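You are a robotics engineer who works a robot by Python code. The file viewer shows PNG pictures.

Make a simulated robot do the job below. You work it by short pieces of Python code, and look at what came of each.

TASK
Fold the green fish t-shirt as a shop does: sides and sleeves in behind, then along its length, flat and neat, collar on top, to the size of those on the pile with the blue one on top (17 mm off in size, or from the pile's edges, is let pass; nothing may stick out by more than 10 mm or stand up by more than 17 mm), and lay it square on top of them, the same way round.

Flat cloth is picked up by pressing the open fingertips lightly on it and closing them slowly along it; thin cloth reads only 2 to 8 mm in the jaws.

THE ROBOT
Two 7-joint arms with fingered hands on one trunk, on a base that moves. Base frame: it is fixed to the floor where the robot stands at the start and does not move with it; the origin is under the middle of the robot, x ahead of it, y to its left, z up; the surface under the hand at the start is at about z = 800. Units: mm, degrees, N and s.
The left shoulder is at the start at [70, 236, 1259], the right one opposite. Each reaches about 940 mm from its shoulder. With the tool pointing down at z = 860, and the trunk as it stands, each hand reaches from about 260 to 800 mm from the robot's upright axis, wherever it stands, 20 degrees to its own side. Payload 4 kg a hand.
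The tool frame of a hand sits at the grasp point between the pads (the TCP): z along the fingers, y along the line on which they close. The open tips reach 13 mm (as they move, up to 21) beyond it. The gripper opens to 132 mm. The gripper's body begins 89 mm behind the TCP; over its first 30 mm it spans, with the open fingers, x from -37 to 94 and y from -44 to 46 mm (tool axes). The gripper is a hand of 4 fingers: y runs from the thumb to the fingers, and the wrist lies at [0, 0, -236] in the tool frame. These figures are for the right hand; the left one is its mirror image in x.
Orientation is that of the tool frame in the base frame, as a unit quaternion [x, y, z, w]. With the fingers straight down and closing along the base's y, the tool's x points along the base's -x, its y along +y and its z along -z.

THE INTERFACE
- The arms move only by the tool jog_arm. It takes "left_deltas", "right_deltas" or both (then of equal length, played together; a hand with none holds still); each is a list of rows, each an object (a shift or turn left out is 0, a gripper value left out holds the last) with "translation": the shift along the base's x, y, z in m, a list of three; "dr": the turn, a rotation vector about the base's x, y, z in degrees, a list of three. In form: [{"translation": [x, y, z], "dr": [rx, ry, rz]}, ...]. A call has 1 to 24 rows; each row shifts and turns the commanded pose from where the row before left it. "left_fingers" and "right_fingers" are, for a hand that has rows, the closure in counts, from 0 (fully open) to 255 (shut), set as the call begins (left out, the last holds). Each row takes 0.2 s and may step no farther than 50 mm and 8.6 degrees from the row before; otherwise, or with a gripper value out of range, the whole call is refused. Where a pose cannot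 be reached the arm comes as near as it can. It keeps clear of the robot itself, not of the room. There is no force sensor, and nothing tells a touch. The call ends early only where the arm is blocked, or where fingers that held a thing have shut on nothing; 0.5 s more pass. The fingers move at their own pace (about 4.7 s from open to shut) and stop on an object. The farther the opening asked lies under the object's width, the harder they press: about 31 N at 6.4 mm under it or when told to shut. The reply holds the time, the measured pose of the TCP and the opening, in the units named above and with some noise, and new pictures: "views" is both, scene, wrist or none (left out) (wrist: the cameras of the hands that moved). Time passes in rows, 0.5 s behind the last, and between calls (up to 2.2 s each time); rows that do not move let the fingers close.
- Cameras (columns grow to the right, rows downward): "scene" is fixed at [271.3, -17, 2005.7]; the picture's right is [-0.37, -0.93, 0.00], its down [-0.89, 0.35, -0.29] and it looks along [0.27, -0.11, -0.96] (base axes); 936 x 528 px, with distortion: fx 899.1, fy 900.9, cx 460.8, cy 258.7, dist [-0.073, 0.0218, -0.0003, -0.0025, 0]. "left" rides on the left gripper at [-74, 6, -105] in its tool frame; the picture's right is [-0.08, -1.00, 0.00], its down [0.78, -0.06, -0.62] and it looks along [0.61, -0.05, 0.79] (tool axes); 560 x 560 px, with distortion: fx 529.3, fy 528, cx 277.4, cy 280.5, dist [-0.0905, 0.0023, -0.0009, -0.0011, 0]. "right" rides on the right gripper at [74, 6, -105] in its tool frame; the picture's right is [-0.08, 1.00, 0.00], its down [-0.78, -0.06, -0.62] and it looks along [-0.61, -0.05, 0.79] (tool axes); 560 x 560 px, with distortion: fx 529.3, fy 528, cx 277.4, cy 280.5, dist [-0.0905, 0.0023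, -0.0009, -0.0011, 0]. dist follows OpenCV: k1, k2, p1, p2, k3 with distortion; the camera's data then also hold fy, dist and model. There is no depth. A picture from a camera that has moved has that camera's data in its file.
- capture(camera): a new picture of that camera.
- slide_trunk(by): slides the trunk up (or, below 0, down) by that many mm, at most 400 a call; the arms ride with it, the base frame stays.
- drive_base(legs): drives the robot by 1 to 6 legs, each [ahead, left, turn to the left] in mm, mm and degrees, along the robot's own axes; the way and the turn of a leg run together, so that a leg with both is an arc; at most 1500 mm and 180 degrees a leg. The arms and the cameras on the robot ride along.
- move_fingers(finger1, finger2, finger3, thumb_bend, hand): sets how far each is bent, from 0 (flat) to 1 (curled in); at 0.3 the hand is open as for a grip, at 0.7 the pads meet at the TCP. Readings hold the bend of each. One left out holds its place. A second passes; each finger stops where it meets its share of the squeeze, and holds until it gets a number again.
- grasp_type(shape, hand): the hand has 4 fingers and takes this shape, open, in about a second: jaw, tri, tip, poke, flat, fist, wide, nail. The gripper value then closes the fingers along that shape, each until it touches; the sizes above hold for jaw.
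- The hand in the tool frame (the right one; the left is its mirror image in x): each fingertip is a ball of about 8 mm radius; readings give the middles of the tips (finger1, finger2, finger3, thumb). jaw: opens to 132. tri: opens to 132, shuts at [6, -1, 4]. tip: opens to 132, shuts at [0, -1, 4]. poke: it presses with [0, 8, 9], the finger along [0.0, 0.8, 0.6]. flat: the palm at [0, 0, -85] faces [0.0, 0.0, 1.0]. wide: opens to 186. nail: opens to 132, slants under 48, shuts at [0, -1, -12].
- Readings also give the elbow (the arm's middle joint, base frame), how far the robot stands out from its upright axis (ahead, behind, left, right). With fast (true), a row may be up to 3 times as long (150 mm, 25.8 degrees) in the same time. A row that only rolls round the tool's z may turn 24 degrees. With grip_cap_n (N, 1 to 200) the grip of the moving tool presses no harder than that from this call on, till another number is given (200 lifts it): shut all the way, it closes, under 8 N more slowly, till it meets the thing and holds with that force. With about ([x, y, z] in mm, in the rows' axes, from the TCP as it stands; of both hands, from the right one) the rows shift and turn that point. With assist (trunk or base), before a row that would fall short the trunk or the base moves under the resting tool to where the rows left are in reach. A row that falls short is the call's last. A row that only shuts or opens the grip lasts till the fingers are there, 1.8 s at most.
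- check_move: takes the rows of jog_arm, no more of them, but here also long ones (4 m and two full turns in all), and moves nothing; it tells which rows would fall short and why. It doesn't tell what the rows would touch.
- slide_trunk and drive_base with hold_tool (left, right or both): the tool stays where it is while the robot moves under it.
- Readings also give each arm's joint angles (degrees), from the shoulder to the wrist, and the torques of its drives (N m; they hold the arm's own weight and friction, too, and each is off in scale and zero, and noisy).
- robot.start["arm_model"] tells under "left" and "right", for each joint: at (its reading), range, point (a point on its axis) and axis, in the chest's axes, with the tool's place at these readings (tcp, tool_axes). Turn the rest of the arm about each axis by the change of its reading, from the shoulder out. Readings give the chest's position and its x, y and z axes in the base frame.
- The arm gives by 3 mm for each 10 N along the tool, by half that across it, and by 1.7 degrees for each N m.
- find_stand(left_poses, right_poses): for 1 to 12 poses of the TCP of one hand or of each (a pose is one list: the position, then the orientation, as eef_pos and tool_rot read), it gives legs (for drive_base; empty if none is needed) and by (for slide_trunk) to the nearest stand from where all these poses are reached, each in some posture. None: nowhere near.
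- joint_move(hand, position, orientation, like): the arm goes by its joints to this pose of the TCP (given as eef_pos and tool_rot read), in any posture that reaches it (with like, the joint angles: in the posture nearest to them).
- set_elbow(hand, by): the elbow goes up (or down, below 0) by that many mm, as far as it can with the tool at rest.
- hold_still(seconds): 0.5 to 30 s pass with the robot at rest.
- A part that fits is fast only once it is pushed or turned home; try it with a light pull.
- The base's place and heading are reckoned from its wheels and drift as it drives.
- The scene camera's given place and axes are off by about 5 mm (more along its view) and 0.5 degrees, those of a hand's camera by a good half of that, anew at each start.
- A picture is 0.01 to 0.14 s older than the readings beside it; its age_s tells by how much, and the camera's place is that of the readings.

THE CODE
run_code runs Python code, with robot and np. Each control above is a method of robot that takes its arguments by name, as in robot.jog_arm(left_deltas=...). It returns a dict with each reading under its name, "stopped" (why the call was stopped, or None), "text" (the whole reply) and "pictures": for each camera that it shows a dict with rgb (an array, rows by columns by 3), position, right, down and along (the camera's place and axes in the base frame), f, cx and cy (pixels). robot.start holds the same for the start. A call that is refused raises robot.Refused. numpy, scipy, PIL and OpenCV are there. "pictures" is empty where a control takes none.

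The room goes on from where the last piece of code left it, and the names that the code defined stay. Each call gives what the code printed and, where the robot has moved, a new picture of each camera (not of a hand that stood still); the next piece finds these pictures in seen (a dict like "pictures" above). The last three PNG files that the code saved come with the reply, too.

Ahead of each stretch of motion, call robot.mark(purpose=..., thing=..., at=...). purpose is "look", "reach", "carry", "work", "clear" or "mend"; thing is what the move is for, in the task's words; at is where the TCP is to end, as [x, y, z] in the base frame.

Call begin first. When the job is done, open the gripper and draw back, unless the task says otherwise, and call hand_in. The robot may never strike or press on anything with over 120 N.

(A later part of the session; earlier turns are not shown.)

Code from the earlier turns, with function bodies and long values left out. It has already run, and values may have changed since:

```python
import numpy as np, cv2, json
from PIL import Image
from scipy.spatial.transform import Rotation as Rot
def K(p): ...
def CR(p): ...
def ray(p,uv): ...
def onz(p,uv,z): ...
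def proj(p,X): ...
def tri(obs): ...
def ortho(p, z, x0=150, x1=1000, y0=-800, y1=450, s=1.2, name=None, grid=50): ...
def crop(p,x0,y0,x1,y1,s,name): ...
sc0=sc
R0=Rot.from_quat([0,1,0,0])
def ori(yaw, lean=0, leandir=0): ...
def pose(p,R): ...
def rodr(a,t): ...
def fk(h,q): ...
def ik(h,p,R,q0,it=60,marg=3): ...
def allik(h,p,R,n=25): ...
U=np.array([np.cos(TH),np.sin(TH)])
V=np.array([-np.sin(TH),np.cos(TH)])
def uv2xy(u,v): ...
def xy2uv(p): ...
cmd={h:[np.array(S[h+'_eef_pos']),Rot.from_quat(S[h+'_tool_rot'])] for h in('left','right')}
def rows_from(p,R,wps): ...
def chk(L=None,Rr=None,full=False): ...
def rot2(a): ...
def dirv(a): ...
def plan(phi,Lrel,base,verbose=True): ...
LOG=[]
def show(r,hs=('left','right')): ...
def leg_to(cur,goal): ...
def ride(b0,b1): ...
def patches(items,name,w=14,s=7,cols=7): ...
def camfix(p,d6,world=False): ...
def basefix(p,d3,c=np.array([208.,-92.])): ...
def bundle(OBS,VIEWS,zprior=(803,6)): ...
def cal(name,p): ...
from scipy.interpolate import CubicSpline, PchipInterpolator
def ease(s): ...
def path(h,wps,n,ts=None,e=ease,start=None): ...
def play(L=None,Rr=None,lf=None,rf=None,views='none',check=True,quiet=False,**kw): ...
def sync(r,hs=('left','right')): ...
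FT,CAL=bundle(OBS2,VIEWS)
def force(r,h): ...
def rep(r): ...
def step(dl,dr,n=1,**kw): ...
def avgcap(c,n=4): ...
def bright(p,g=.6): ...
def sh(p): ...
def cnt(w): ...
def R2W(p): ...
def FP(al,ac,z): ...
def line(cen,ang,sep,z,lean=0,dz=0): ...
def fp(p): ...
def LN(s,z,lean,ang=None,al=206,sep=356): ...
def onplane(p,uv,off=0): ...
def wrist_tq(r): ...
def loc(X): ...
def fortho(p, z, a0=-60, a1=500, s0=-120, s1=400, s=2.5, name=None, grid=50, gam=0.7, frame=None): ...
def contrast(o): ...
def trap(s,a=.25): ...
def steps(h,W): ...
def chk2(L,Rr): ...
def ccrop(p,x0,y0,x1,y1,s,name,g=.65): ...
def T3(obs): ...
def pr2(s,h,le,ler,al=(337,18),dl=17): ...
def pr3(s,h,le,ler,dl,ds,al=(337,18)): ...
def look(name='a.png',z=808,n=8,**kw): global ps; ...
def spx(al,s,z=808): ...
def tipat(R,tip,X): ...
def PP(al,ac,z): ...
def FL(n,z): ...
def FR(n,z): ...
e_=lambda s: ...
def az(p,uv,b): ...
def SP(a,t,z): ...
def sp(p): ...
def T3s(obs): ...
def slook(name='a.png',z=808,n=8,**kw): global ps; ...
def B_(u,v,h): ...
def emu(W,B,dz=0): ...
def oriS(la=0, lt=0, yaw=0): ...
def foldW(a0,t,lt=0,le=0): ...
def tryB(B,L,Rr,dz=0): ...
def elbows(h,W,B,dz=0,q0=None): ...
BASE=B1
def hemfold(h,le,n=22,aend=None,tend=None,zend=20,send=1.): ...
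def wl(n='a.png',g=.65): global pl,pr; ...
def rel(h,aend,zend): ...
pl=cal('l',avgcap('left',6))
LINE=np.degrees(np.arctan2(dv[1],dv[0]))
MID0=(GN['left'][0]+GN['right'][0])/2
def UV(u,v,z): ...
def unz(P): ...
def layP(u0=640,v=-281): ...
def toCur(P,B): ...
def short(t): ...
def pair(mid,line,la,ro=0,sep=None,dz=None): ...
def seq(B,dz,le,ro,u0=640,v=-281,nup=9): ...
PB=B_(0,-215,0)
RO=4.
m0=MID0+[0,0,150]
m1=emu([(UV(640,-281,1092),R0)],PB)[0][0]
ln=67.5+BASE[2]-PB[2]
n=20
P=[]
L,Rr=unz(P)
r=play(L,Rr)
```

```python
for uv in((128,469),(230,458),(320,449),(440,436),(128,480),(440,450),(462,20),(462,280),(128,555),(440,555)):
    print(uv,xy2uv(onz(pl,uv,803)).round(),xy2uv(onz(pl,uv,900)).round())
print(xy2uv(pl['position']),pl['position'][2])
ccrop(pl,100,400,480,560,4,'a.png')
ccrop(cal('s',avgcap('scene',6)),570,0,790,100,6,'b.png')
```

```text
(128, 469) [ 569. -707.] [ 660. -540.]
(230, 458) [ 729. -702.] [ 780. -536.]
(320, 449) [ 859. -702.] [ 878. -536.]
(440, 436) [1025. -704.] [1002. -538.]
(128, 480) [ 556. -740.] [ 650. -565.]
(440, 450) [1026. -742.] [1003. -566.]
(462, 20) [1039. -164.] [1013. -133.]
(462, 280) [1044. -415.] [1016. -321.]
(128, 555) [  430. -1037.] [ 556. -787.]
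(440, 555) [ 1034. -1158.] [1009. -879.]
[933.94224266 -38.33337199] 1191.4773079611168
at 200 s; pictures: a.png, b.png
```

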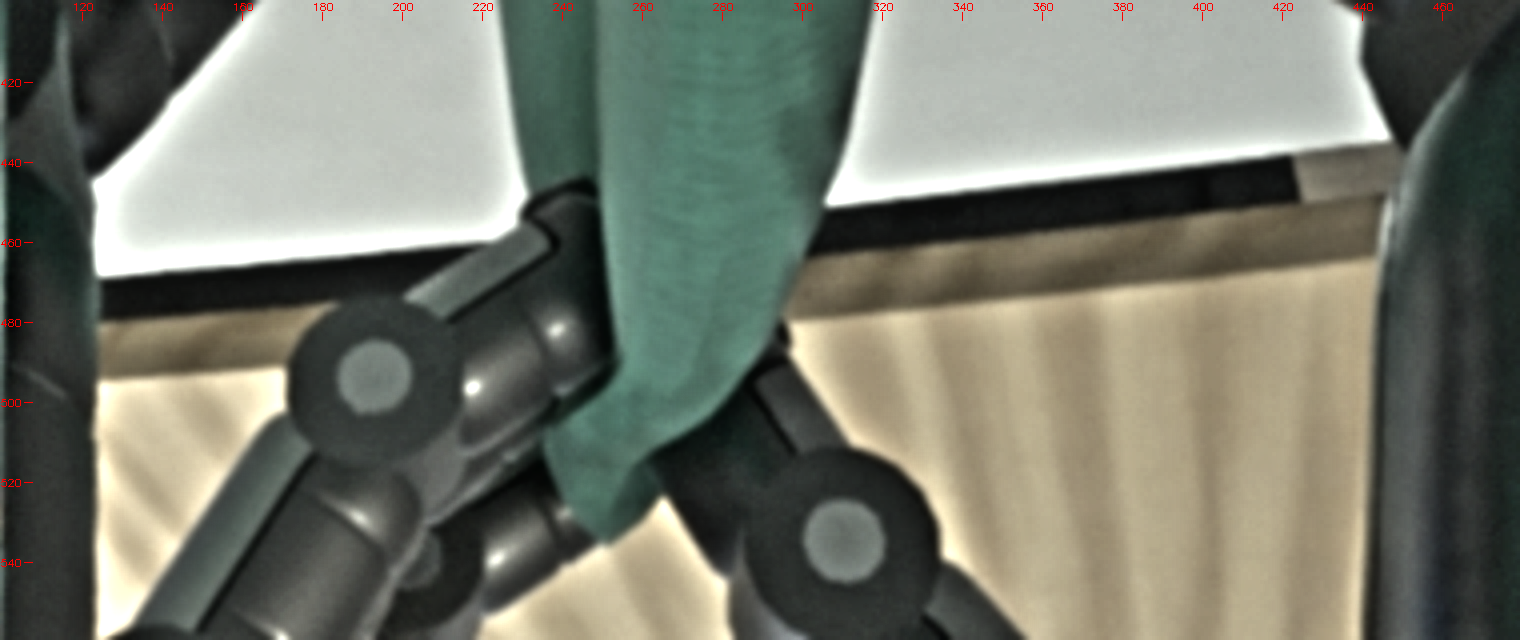

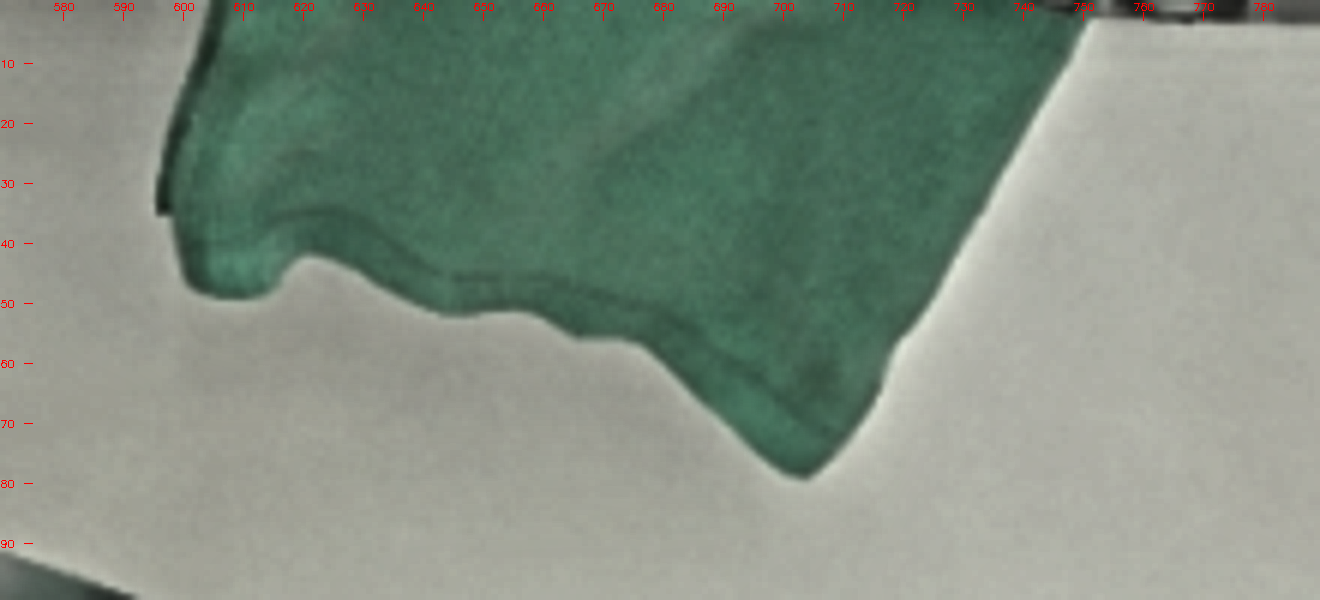

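```python
PB=B_(8,-215,0)
leg=leg_to(BASE,PB);print(leg)
r=robot.drive_base(legs=[leg]);print(r['stopped'],r['t'])
B1=np.array(r['robot x, y, heading'],float);ride(BASE,B1);BASE=B1
show(r);print(xy2uv(BASE),BASE[2]+22.5,[xy2uv(cmd[h][0]).round(1) for h in cmd])
wl()
```

```text
[-255.9676410397361, -298.3387551051911, 14.700000000000001]
None 203.0
t 203.0 stopped None base [-74.4, -196.6, -23.0] chest [-67.1, -202.0, 1404.6]
  left [517.8, -446.1, 1094.6] dcmd [ 2.7 -0.3  0.8] [ 0.1 -0.2 -0. ] w 6.1 q [101.7, -0.2, -115.6, 57.6, -70.4, 25.3, -31.0] elbow uv [425.  -8.] 1461.9
  right [466.2, -570.0, 1090.8] dcmd [ 3.4 -0.9  0.5] [ 0.1  0.2 -0. ] w 4.5 q [108.9, 15.1, -127.8, 73.2, -59.6, 28.6, -28.8] elbow uv [ 406. -516.] 1498.1
[   6.49892558 -210.10636346] -0.5 [array([ 646.5, -214.7]), array([ 645.3, -348.6])]
at 205 s; pictures: scene, right, left, a.png
```

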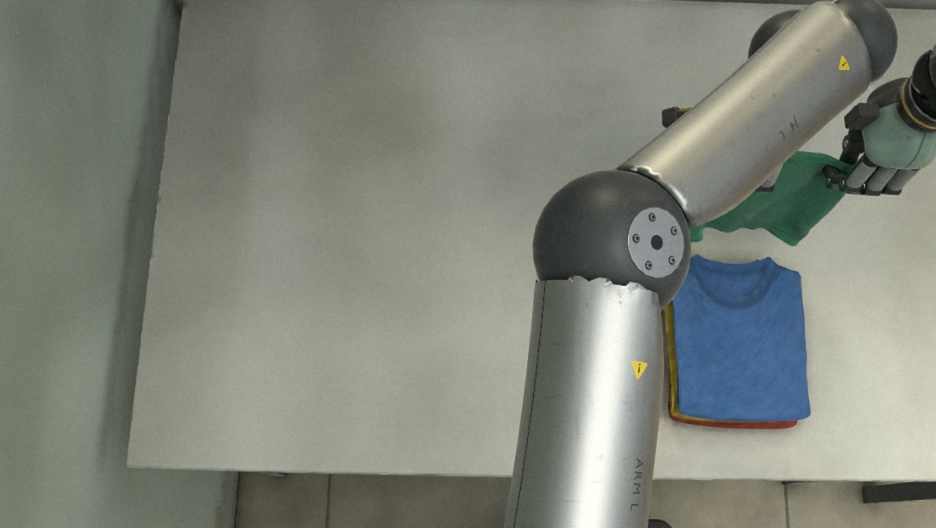

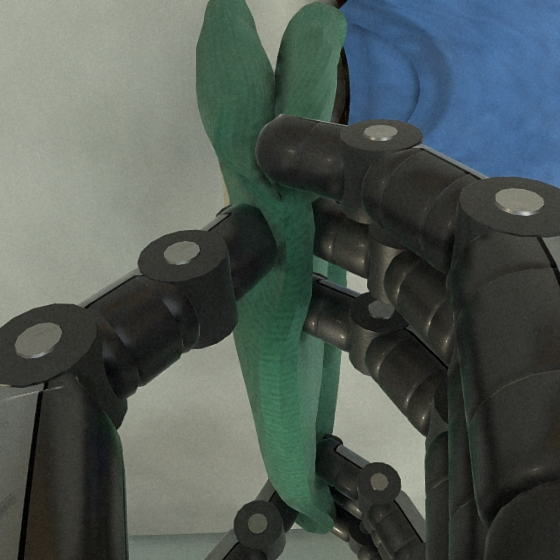

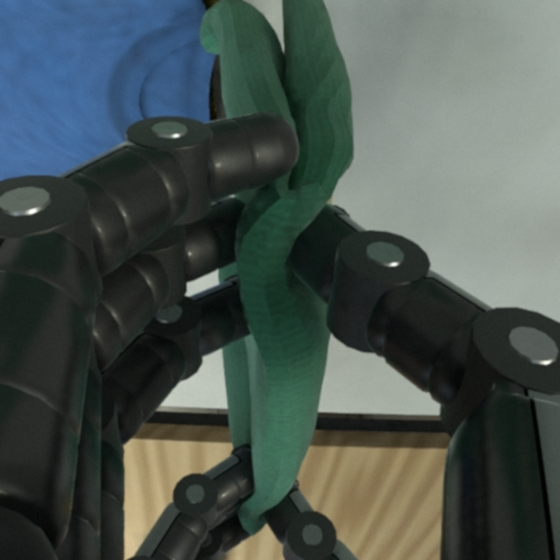

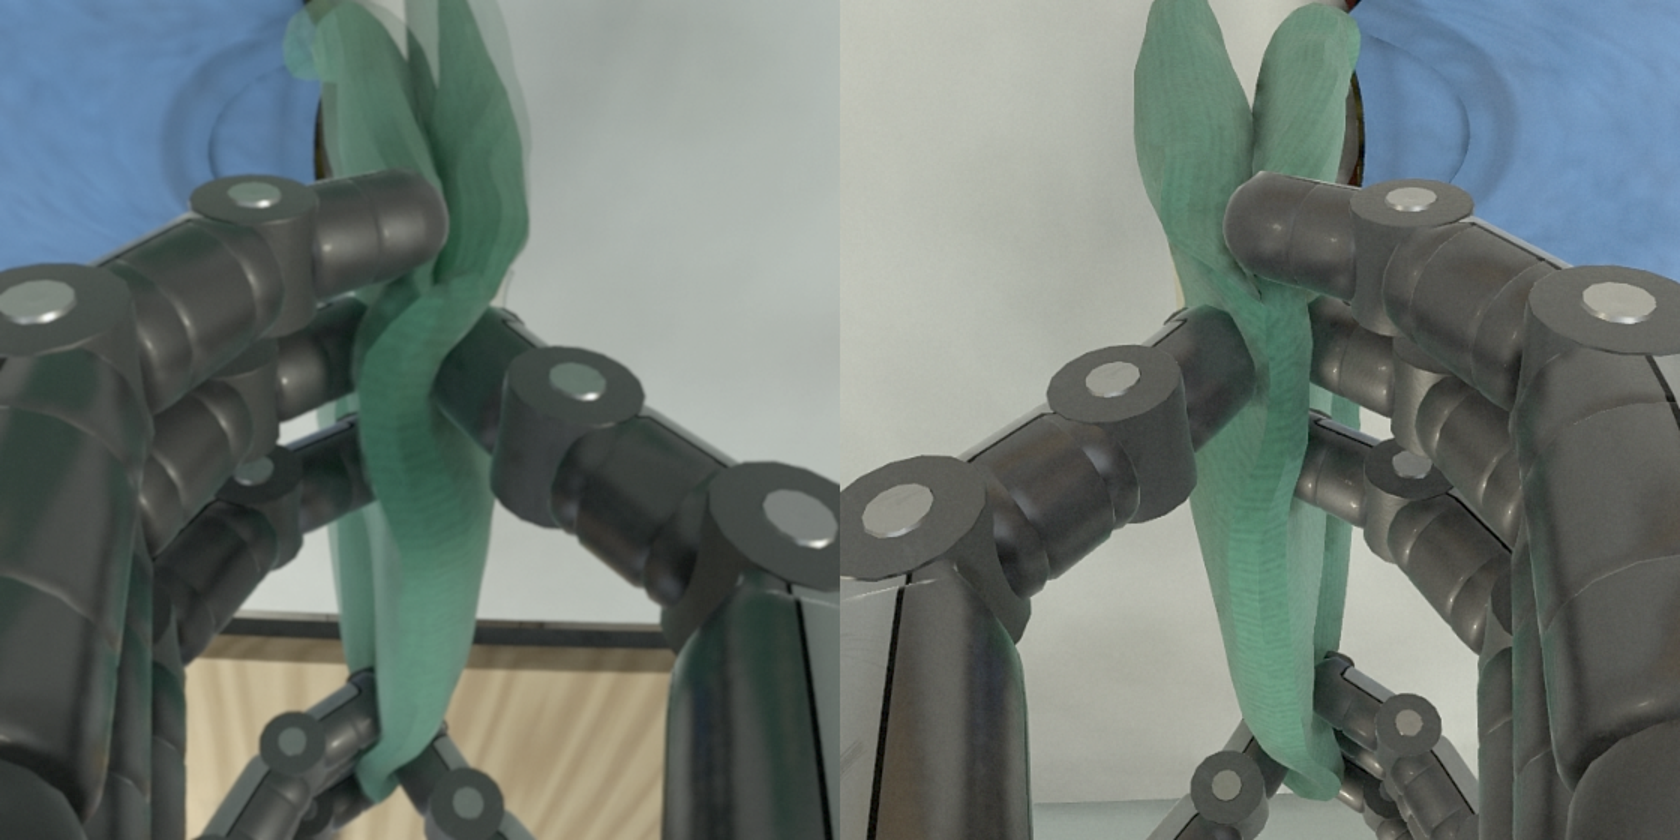

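```python
print(robot.capture(camera='scene')['t'] if 't' in robot.capture(camera='scene') else '')
pl=cal('l',avgcap('left',4));pr=cal('r',avgcap('right',4));ps=cal('s',avgcap('scene',6))
TF=(np.zeros(2),V,U)
def tortho(p,z,u0=370,u1=680,v0=-400,v1=-160,s=3,**k): return fortho(p,z,a0=v0,a1=v1,s0=u0,s1=u1,s=s,frame=TF,**k)
Image.fromarray(np.hstack([contrast(tortho(p,861,u0=480,u1=670,v0=-385,v1=-175,s=2.8)) for p in(pl,ps,pr)])).save('a.png')
for uv in((128,409),(228,411),(320,412),(440,415)): print(xy2uv(onz(pl,uv,803)).round(1))
ccrop(ps,660,100,936,300,5,'b.png')
```

```text
[ 482.7 -716.7]
[ 611.2 -712.2]
[ 728.9 -708.1]
[ 886.6 -709. ]
at 205 s; pictures: a.png, b.png
```

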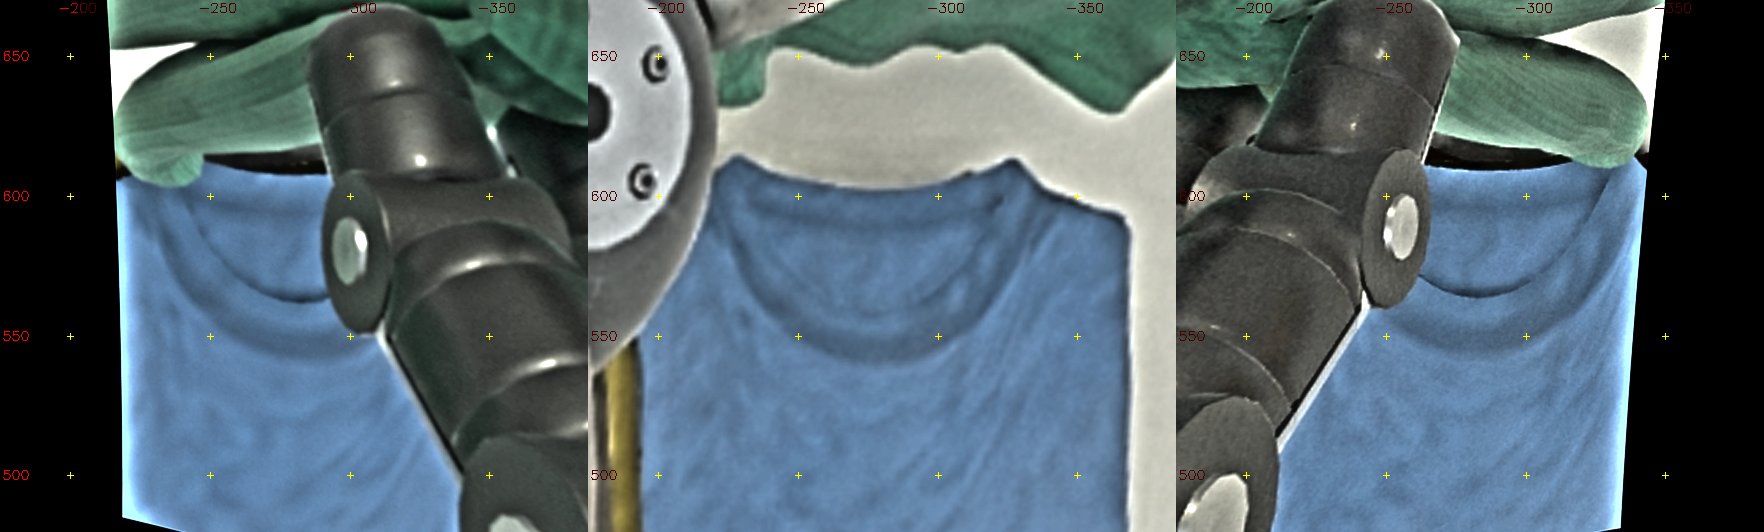

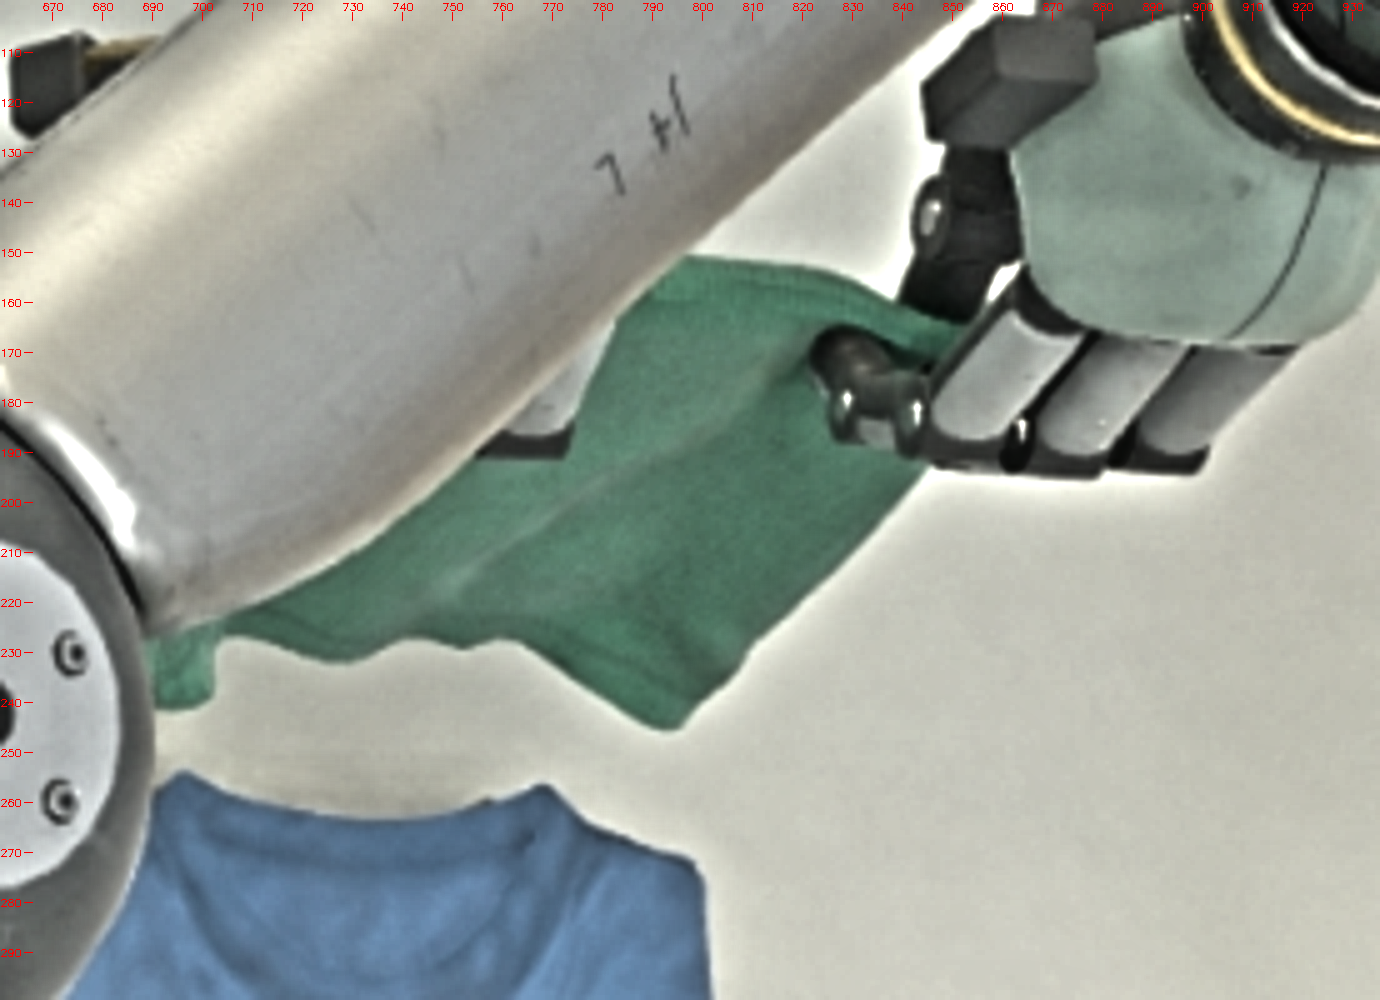

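```python
def hp(o):
    g=o[...,2].astype(np.float32);return cv2.GaussianBlur(g,(0,0),2.5)-cv2.GaussianBlur(g,(0,0),14)
def match(pa,pb,z,box,m=16,s=3):
    u0,u1,v0,v1=box
    A=hp(tortho(pa,z,u0-40,u1+40,v0-40,v1+40,s,grid=0))[40*s:-40*s,40*s:-40*s]
    B=hp(tortho(pb,z,u0-m-30,u1+m+30,v0-m-30,v1+m+30,s,grid=0))[30*s:-30*s,30*s:-30*s]
    C=cv2.matchTemplate(B,A,cv2.TM_CCOEFF_NORMED);_,mx,_,(x,y)=cv2.minMaxLoc(C)
    return round(y/s-m,1),round(x/s-m,1),round(mx,2)   # where A's picture stands from B's, in u and v
s0c=cal('s',sc0)
for z in(857,861,865):
    print(z,'L',match(pl,ps,z,(505,595,-283,-232)),'R',match(pr,ps,z,(505,595,-328,-272)))
Image.fromarray(np.hstack([contrast(tortho(s0c,859,u0=370,u1=640,v0=-400,v1=-165,s=3.4)),contrast(tortho(ps,859,u0=370,u1=640,v0=-400,v1=-165,s=3.4))])).save('a.png')
r=LOG[-1]
R=Rot.from_quat(r['right_tool_rot']);P=R.apply(r['right_fingertips'])+r['right_eef_pos'];print(proj(ps,P).round(1))
print(T3s([(pl,(209,42)),(ps,(696,241))]),xy2uv(tri([(pl,(209,42)),(ps,(696,241))])[0]),xy2uv(tri([(pr,(340,15)),(ps,(793,245))])[0]),tri([(pr,(340,15)),(ps,(793,245))]))
```

```text
857 L (0.7, -5.7, 0.81) R (3.0, -2.0, 0.72)
861 L (3.0, -5.3, 0.79) R (5.0, -4.7, 0.72)
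865 L (5.3, -5.0, 0.77) R (7.0, -7.3, 0.72)
[[870.7 173.7]
 [851.1 179.5]
 [831.8 171.8]
 [851.2 161.1]]
([32.6, -70.6], np.float64(916.7), [4.6, 4.6]) [ 614.95234553 -218.37874187] [ 617.17714248 -346.34377197] (array([ 437.65730643, -556.16338939,  901.44908161]), [np.float64(0.19918494325239783), np.float64(0.19918494325245736)])
at 205 s; pictures: a.png
```

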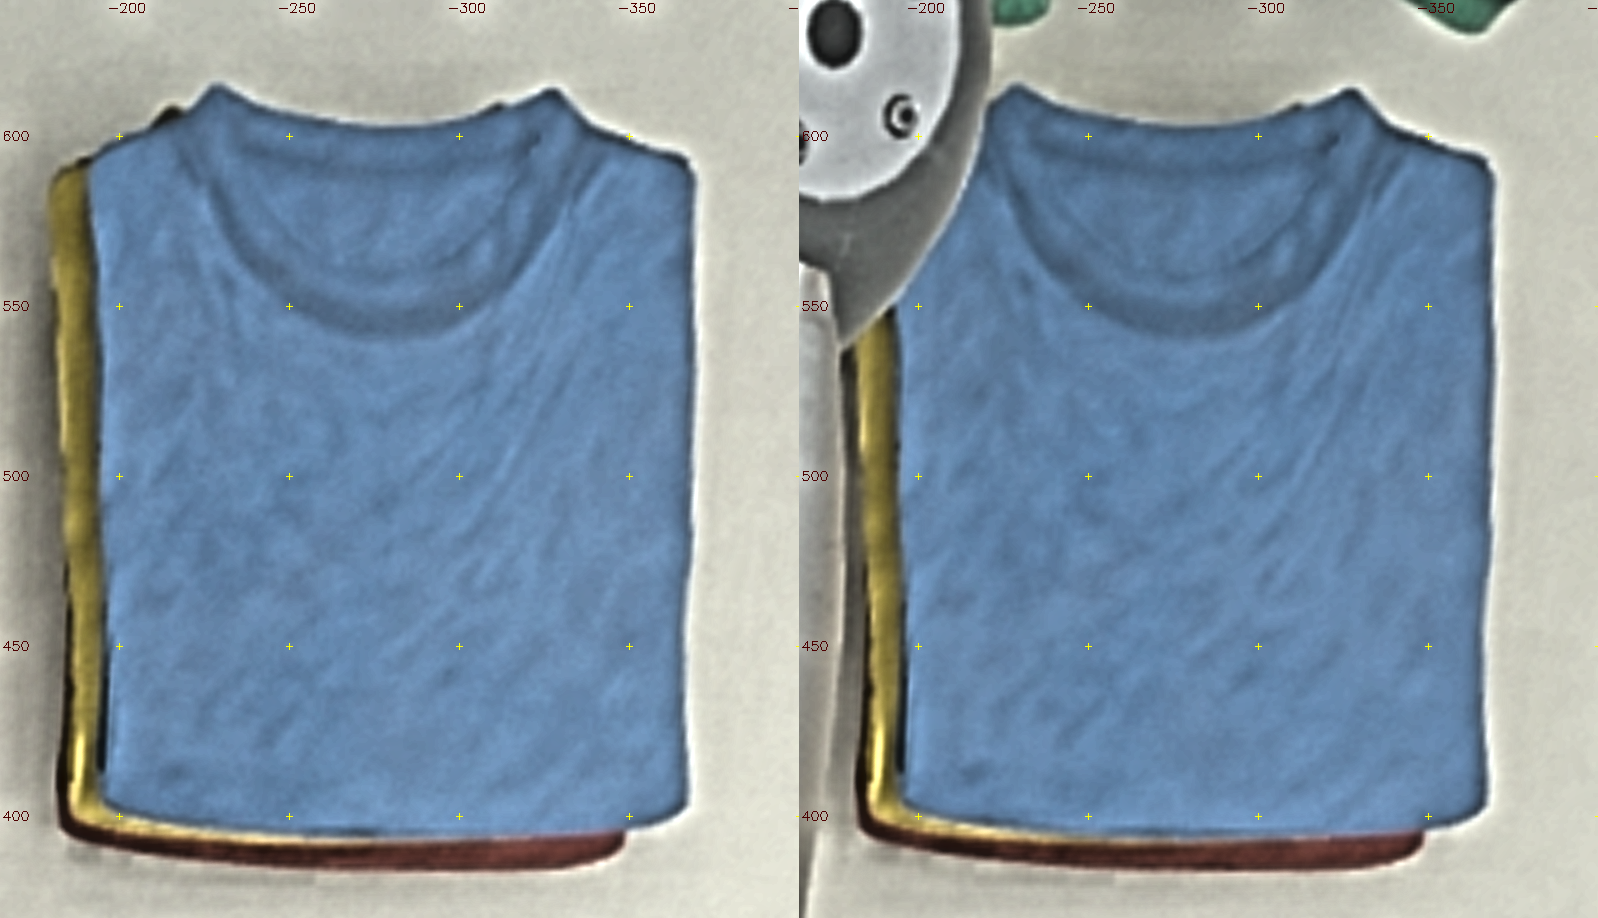

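```python
CAL['b']=CAL['b']+np.r_[4*U-5*V,0]
r=LOG[-1]
rr=robot.check_move(left_deltas=[{'translation':[0,0,0]}]);print([l for l in rr['text'].split('\n')][:6])
sync(r)
mid=(cmd['left'][0]+cmd['right'][0])/2;dv=cmd['left'][0]-cmd['right'][0];ln0=np.degrees(np.arctan2(dv[1],dv[0]));print(xy2uv(mid),mid[2],ln0,np.linalg.norm(dv[:2]),dv[2])
VC=-286.
def lay(pts,n,e=ease,ts=None):
    # pts: u,v,z,lean,line
    A=np.array(pts,float)
    if ts is None:
        d=np.r_[0,np.cumsum(np.linalg.norm(np.diff(A[:,:3],axis=0),axis=1))];ts=d/d[-1]
    f=PchipInterpolator(ts,A)
    return unz([pair(UV(*x[:3]),x[4],x[3],RO) for x in f(e(np.arange(1,n+1)/n))])
u_,v_=xy2uv(mid)
pts=[(u_,v_,mid[2],0,ln0),(660,VC,1058,0,67.5),(645,VC,1031,-2,67.5),(600,VC,1014,-8,67.5),(555,VC,988,-16,67.5),(520,VC,963,-22,67.5)]
L,Rr=lay(pts,18,e=lambda s:trap(s,.2));print(steps('left',L),steps('right',Rr),chk2(L,Rr))
L2,R2=lay([pts[-1],(460,VC,915,-34,67.5),(422,VC,884,-40,67.5),(385,VC,892,-40,67.5)],6);print(chk2(L+L2,Rr+R2))
```

```text
['every row is in reach', 'left fingertips at the last pose, as now bent (base frame): [[522.0, -423.0, 1090.0], [507.0, -441.0, 1088.0], [501.0, -464.0, 1092.0], [528.0, -450.0, 1092.0]]']
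[ 648.97104781 -281.09674777] 1092.6999999999998 67.38998645824371 134.2153865993016 3.7999999999999545
(16, np.float64(2.3)) (16, np.float64(2.3)) every row is in reach
every row is in reach
at 205 s; pictures: scene
```

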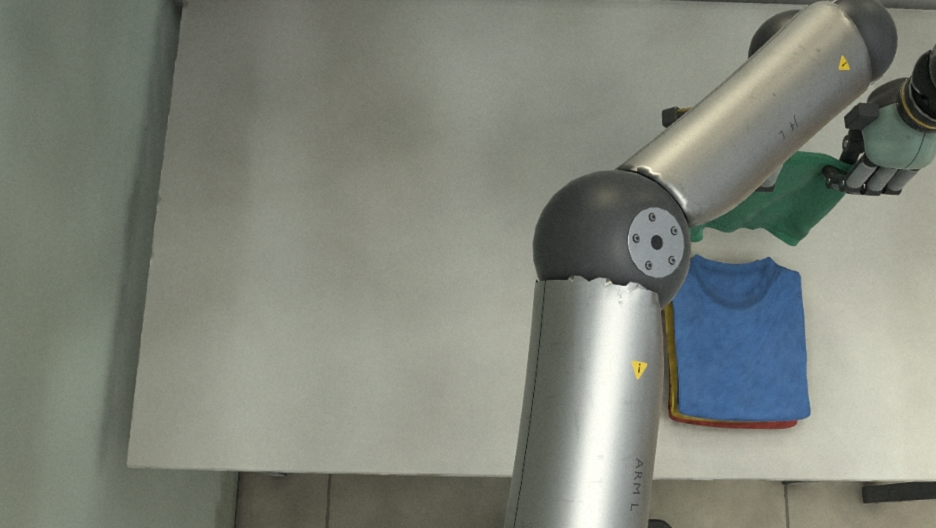

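```python
r=play(L,Rr)
wl()
ps=cal('s',avgcap('scene',6));Image.fromarray(contrast(tortho(ps,870,u0=360,u1=700,v0=-440,v1=-130,s=3))).save('b.png')
```

```text
t 209.5 stopped None base [-74.3, -196.6, -23.0] chest [-66.8, -201.0, 1406.9]
  left [398.0, -401.3, 964.9] dcmd [1.4 0.1 0.1] [0.1 0.1 0.1] w 5.1 q [90.3, 11.2, -118.1, 104.1, -56.9, -28.2, -1.7] elbow uv [428.  62.] 1394.1
  right [345.6, -524.5, 961.2] dcmd [ 0.3  0.6 -0.1] [ 0.2  0.3 -0.1] w 4.5 q [94.4, 30.7, -125.7, 114.3, -50.2, -30.4, -13.1] elbow uv [ 389. -605.] 1413.0
at 210 s; pictures: scene, right, left, a.png, b.png
```

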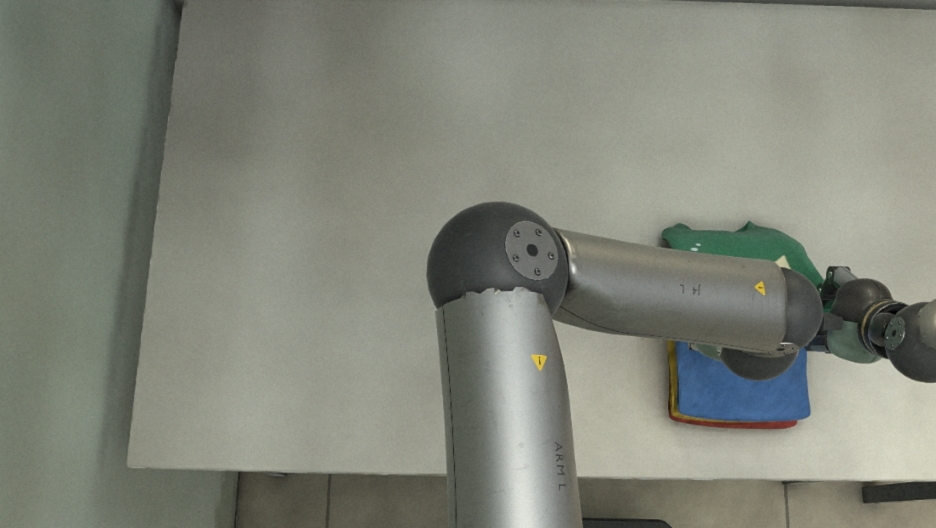

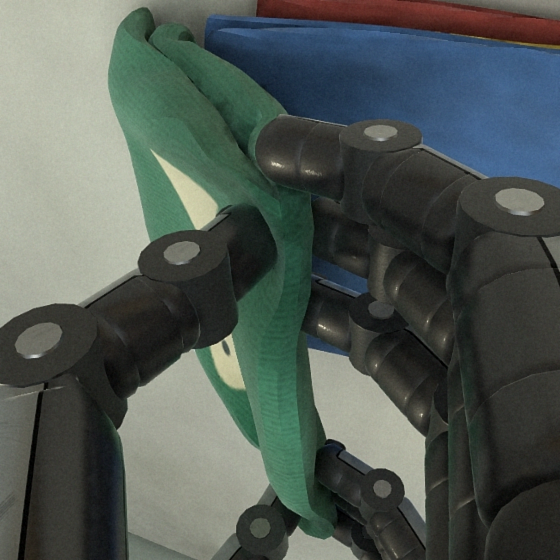

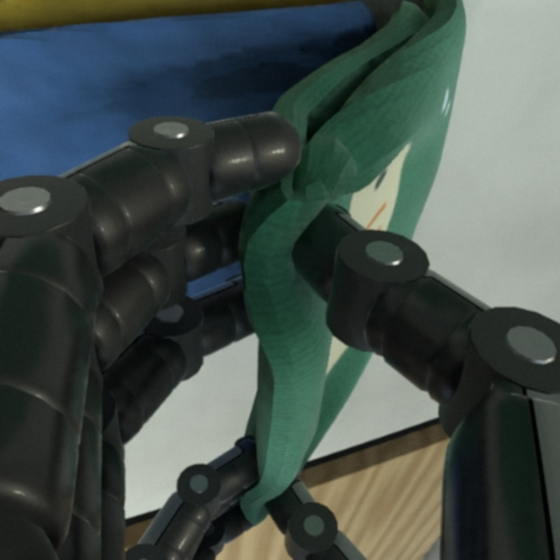

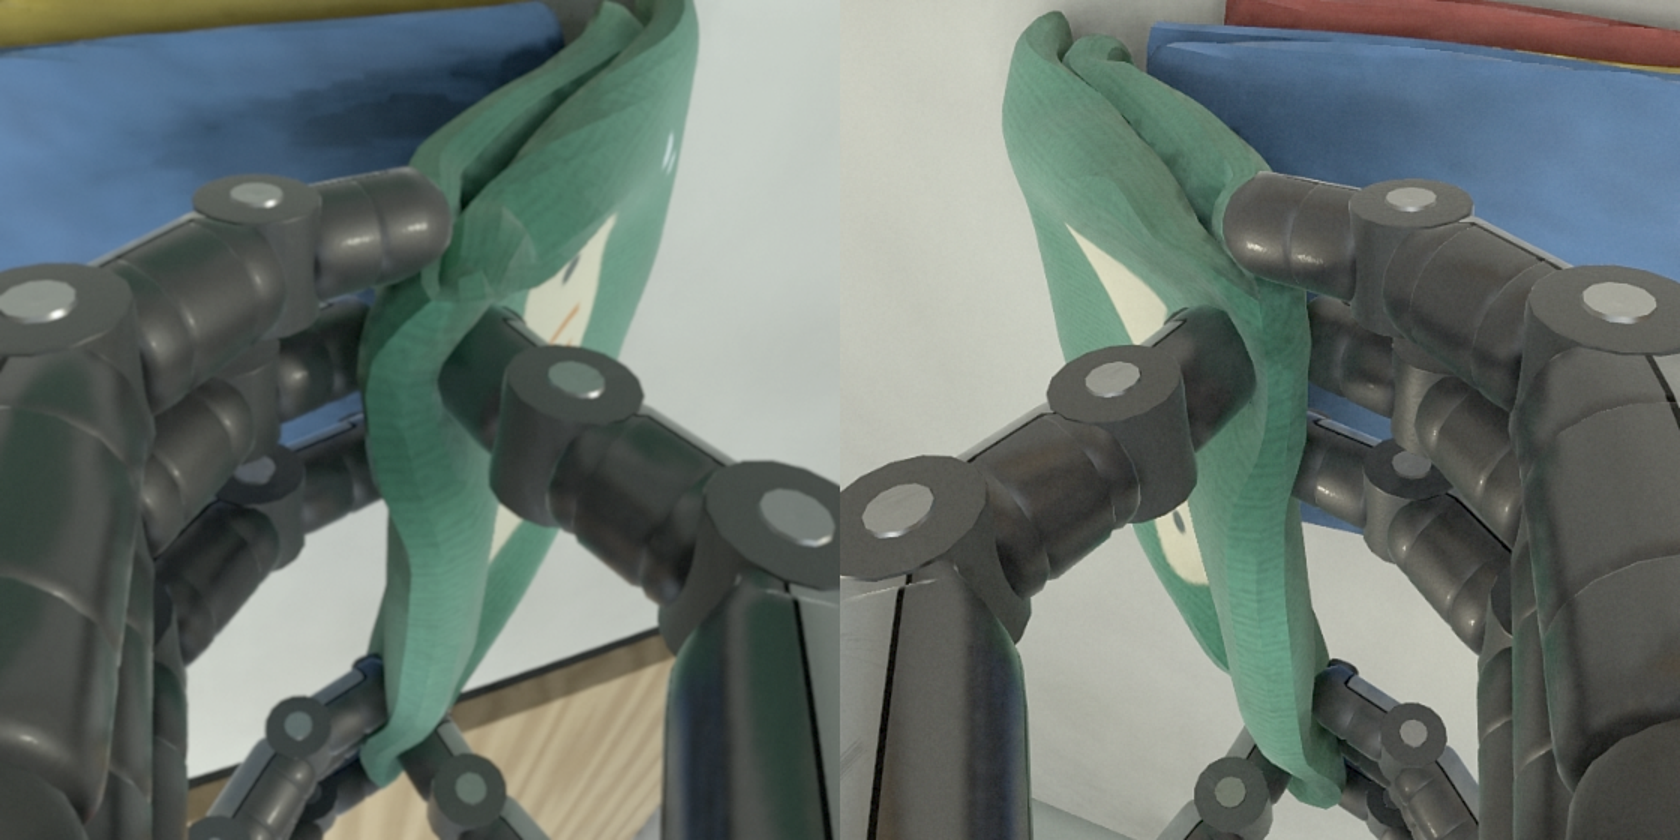

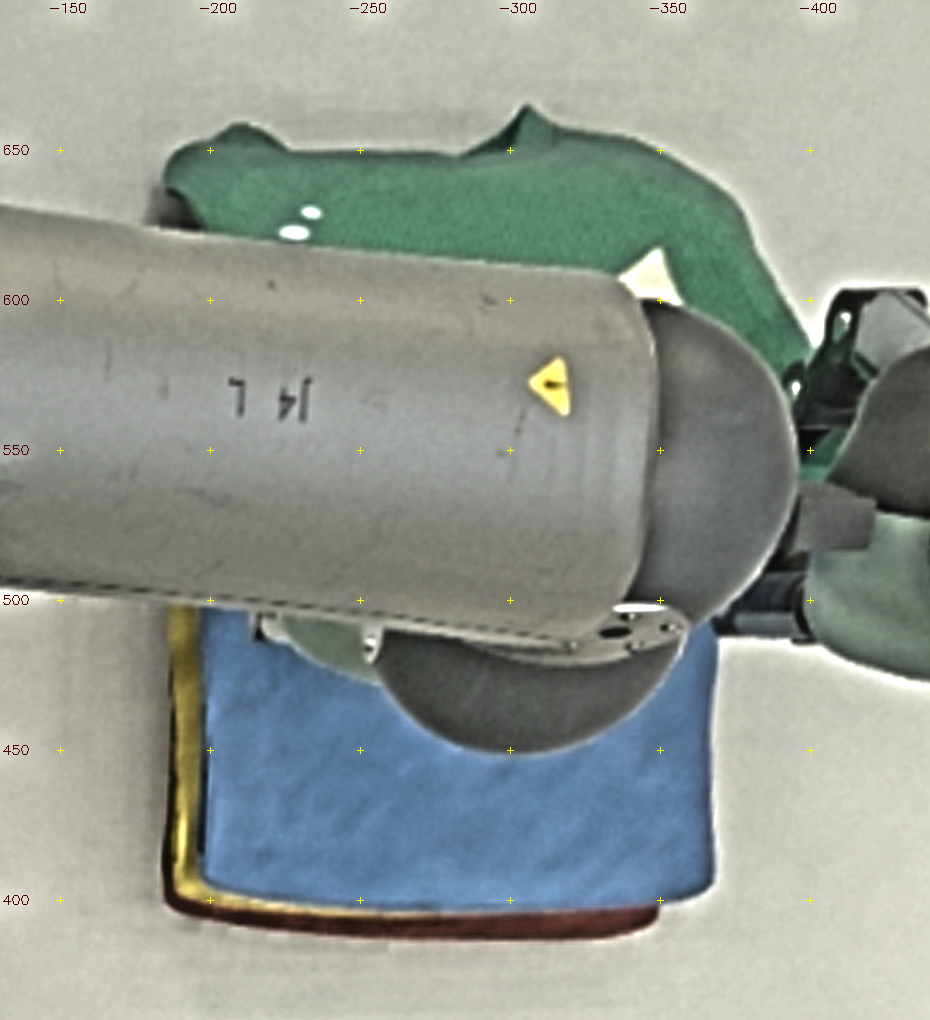

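```python
f0={k:onz(s0c,np.array(uv)/1.5-.17,805) for k,uv in dict(cR=(440,268),cL=(420,375),tail=(571,279),tail2=(634,286),b1=(531,390),b2=(542,399.5),eye=(581,381),hR=(912,216),hL=(888,555)).items()}
c0=(f0['cR']+f0['cL'])/2;ax=(f0['hR']+f0['hL'])/2-c0;print(np.linalg.norm(ax));ax/=np.linalg.norm(ax);lf_=np.cross([0,0,1],-ax)
FEAT={k:np.array([(p-c0)@ax,(p-c0)@lf_]).round(1) for k,p in f0.items()};print(FEAT)
def TU(obs):
    X,e=tri(obs);return xy2uv(X).round(1).tolist(),round(X[2],1),np.round(e,1).tolist()
sx=lambda u,v,z=870:proj(ps,UV(u,v,z))[0]
print('tail',TU([(ps,sx(617,-349)),(pr,(151,148))]),'eye',TU([(pl,(381,178)),(pr,(226,348))]),'bubble',TU([(ps,sx(622.5,-228)),(pl,(444,106))]))
ccrop(pr,80,0,320,140,5,'a.png');ccrop(pl,280,0,500,140,5,'b.png')
```

```text
445.9219953297418
{'cR': array([ -0.4, -53.8]), 'cL': array([ 0.4, 53.8]), 'tail': array([125.5, -58.8]), 'tail2': array([186. , -59.4]), 'b1': array([105.4,  54.9]), 'b2': array([117. ,  62.7]), 'eye': array([150.2,  40.3]), 'hR': array([ 443.6, -166.5]), 'hL': array([448.3, 166.5])}
tail ([607.0, -337.9], np.float64(896.7), [1.7, 1.7]) eye ([581.6, -241.7], np.float64(913.3), [1.7, 1.7]) bubble ([610.6, -219.2], np.float64(905.7), [1.1, 1.1])
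at 210 s; pictures: a.png, b.png
```

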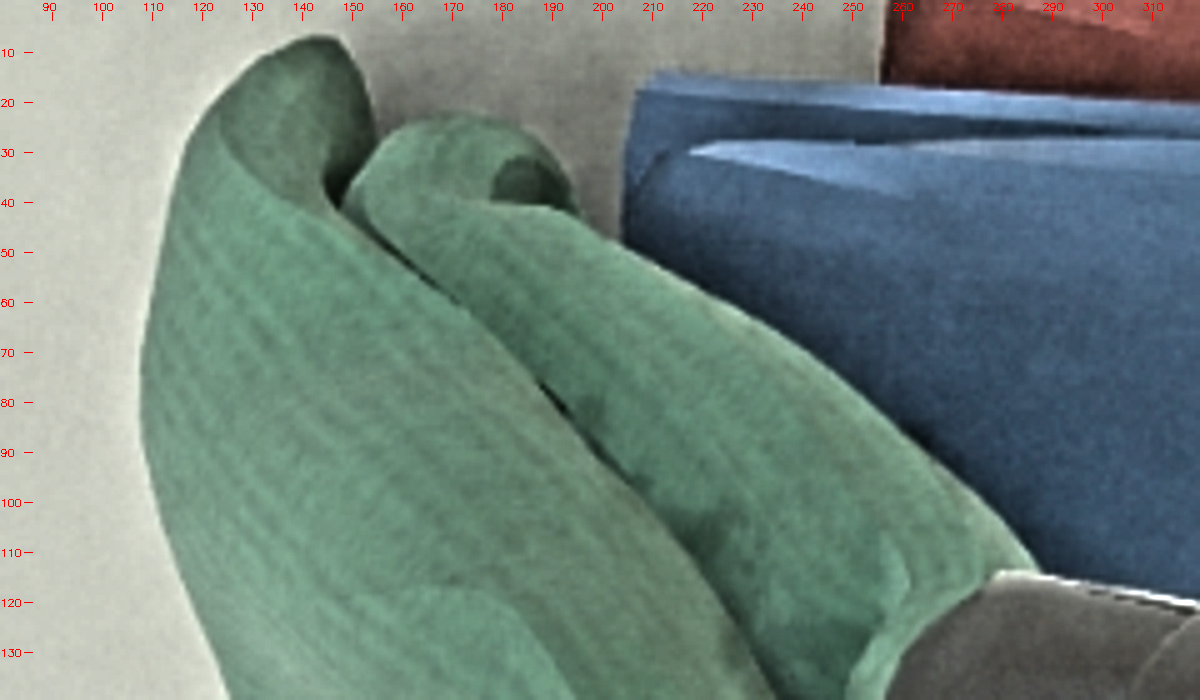

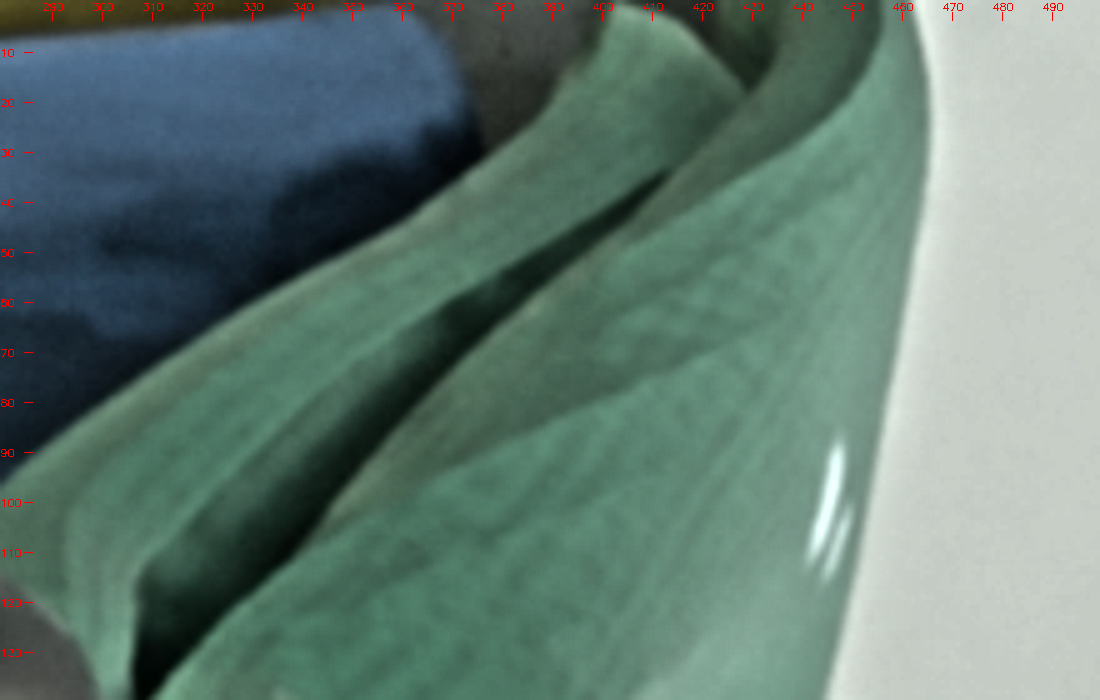

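```python
pts=[(520,VC,963,-22,67.5),(478,VC-3,932,-31,66.5),(445,VC-3,908,-37,66.0),(428,VC-2,897,-39,66.0)]
L,Rr=lay(pts,12,e=lambda s:trap(s,.25));print(steps('left',L))
r=play(L,Rr)
wl()
def top(z=880,name='b.png',n=6):
    global ps
    ps=cal('s',avgcap('scene',n));Image.fromarray(contrast(tortho(ps,z,u0=350,u1=680,v0=-420,v1=-150,s=3.2))).save(name)
top()
```

```text
(13, np.float64(2.2))
t 212.4 stopped None base [-74.3, -196.6, -23.0] chest [-67.5, -201.1, 1404.3]
  left [313.3, -368.7, 898.3] dcmd [ 0.9 -0.  -0.5] [ 0.2 -0.   0.1] w 4.5 q [75.6, 2.4, -127.7, 110.7, -64.2, -65.7, 16.8] elbow uv [414.  11.] 1299.1
  right [257.8, -490.8, 895.2] dcmd [-0.2  0.2 -0. ] [0.2 0.4 0. ] w 4.5 q [76.7, 28.1, -134.2, 122.5, -38.4, -73.6, -13.2] elbow uv [ 380. -593.] 1310.1
at 212 s; pictures: scene, right, left, a.png, b.png
```

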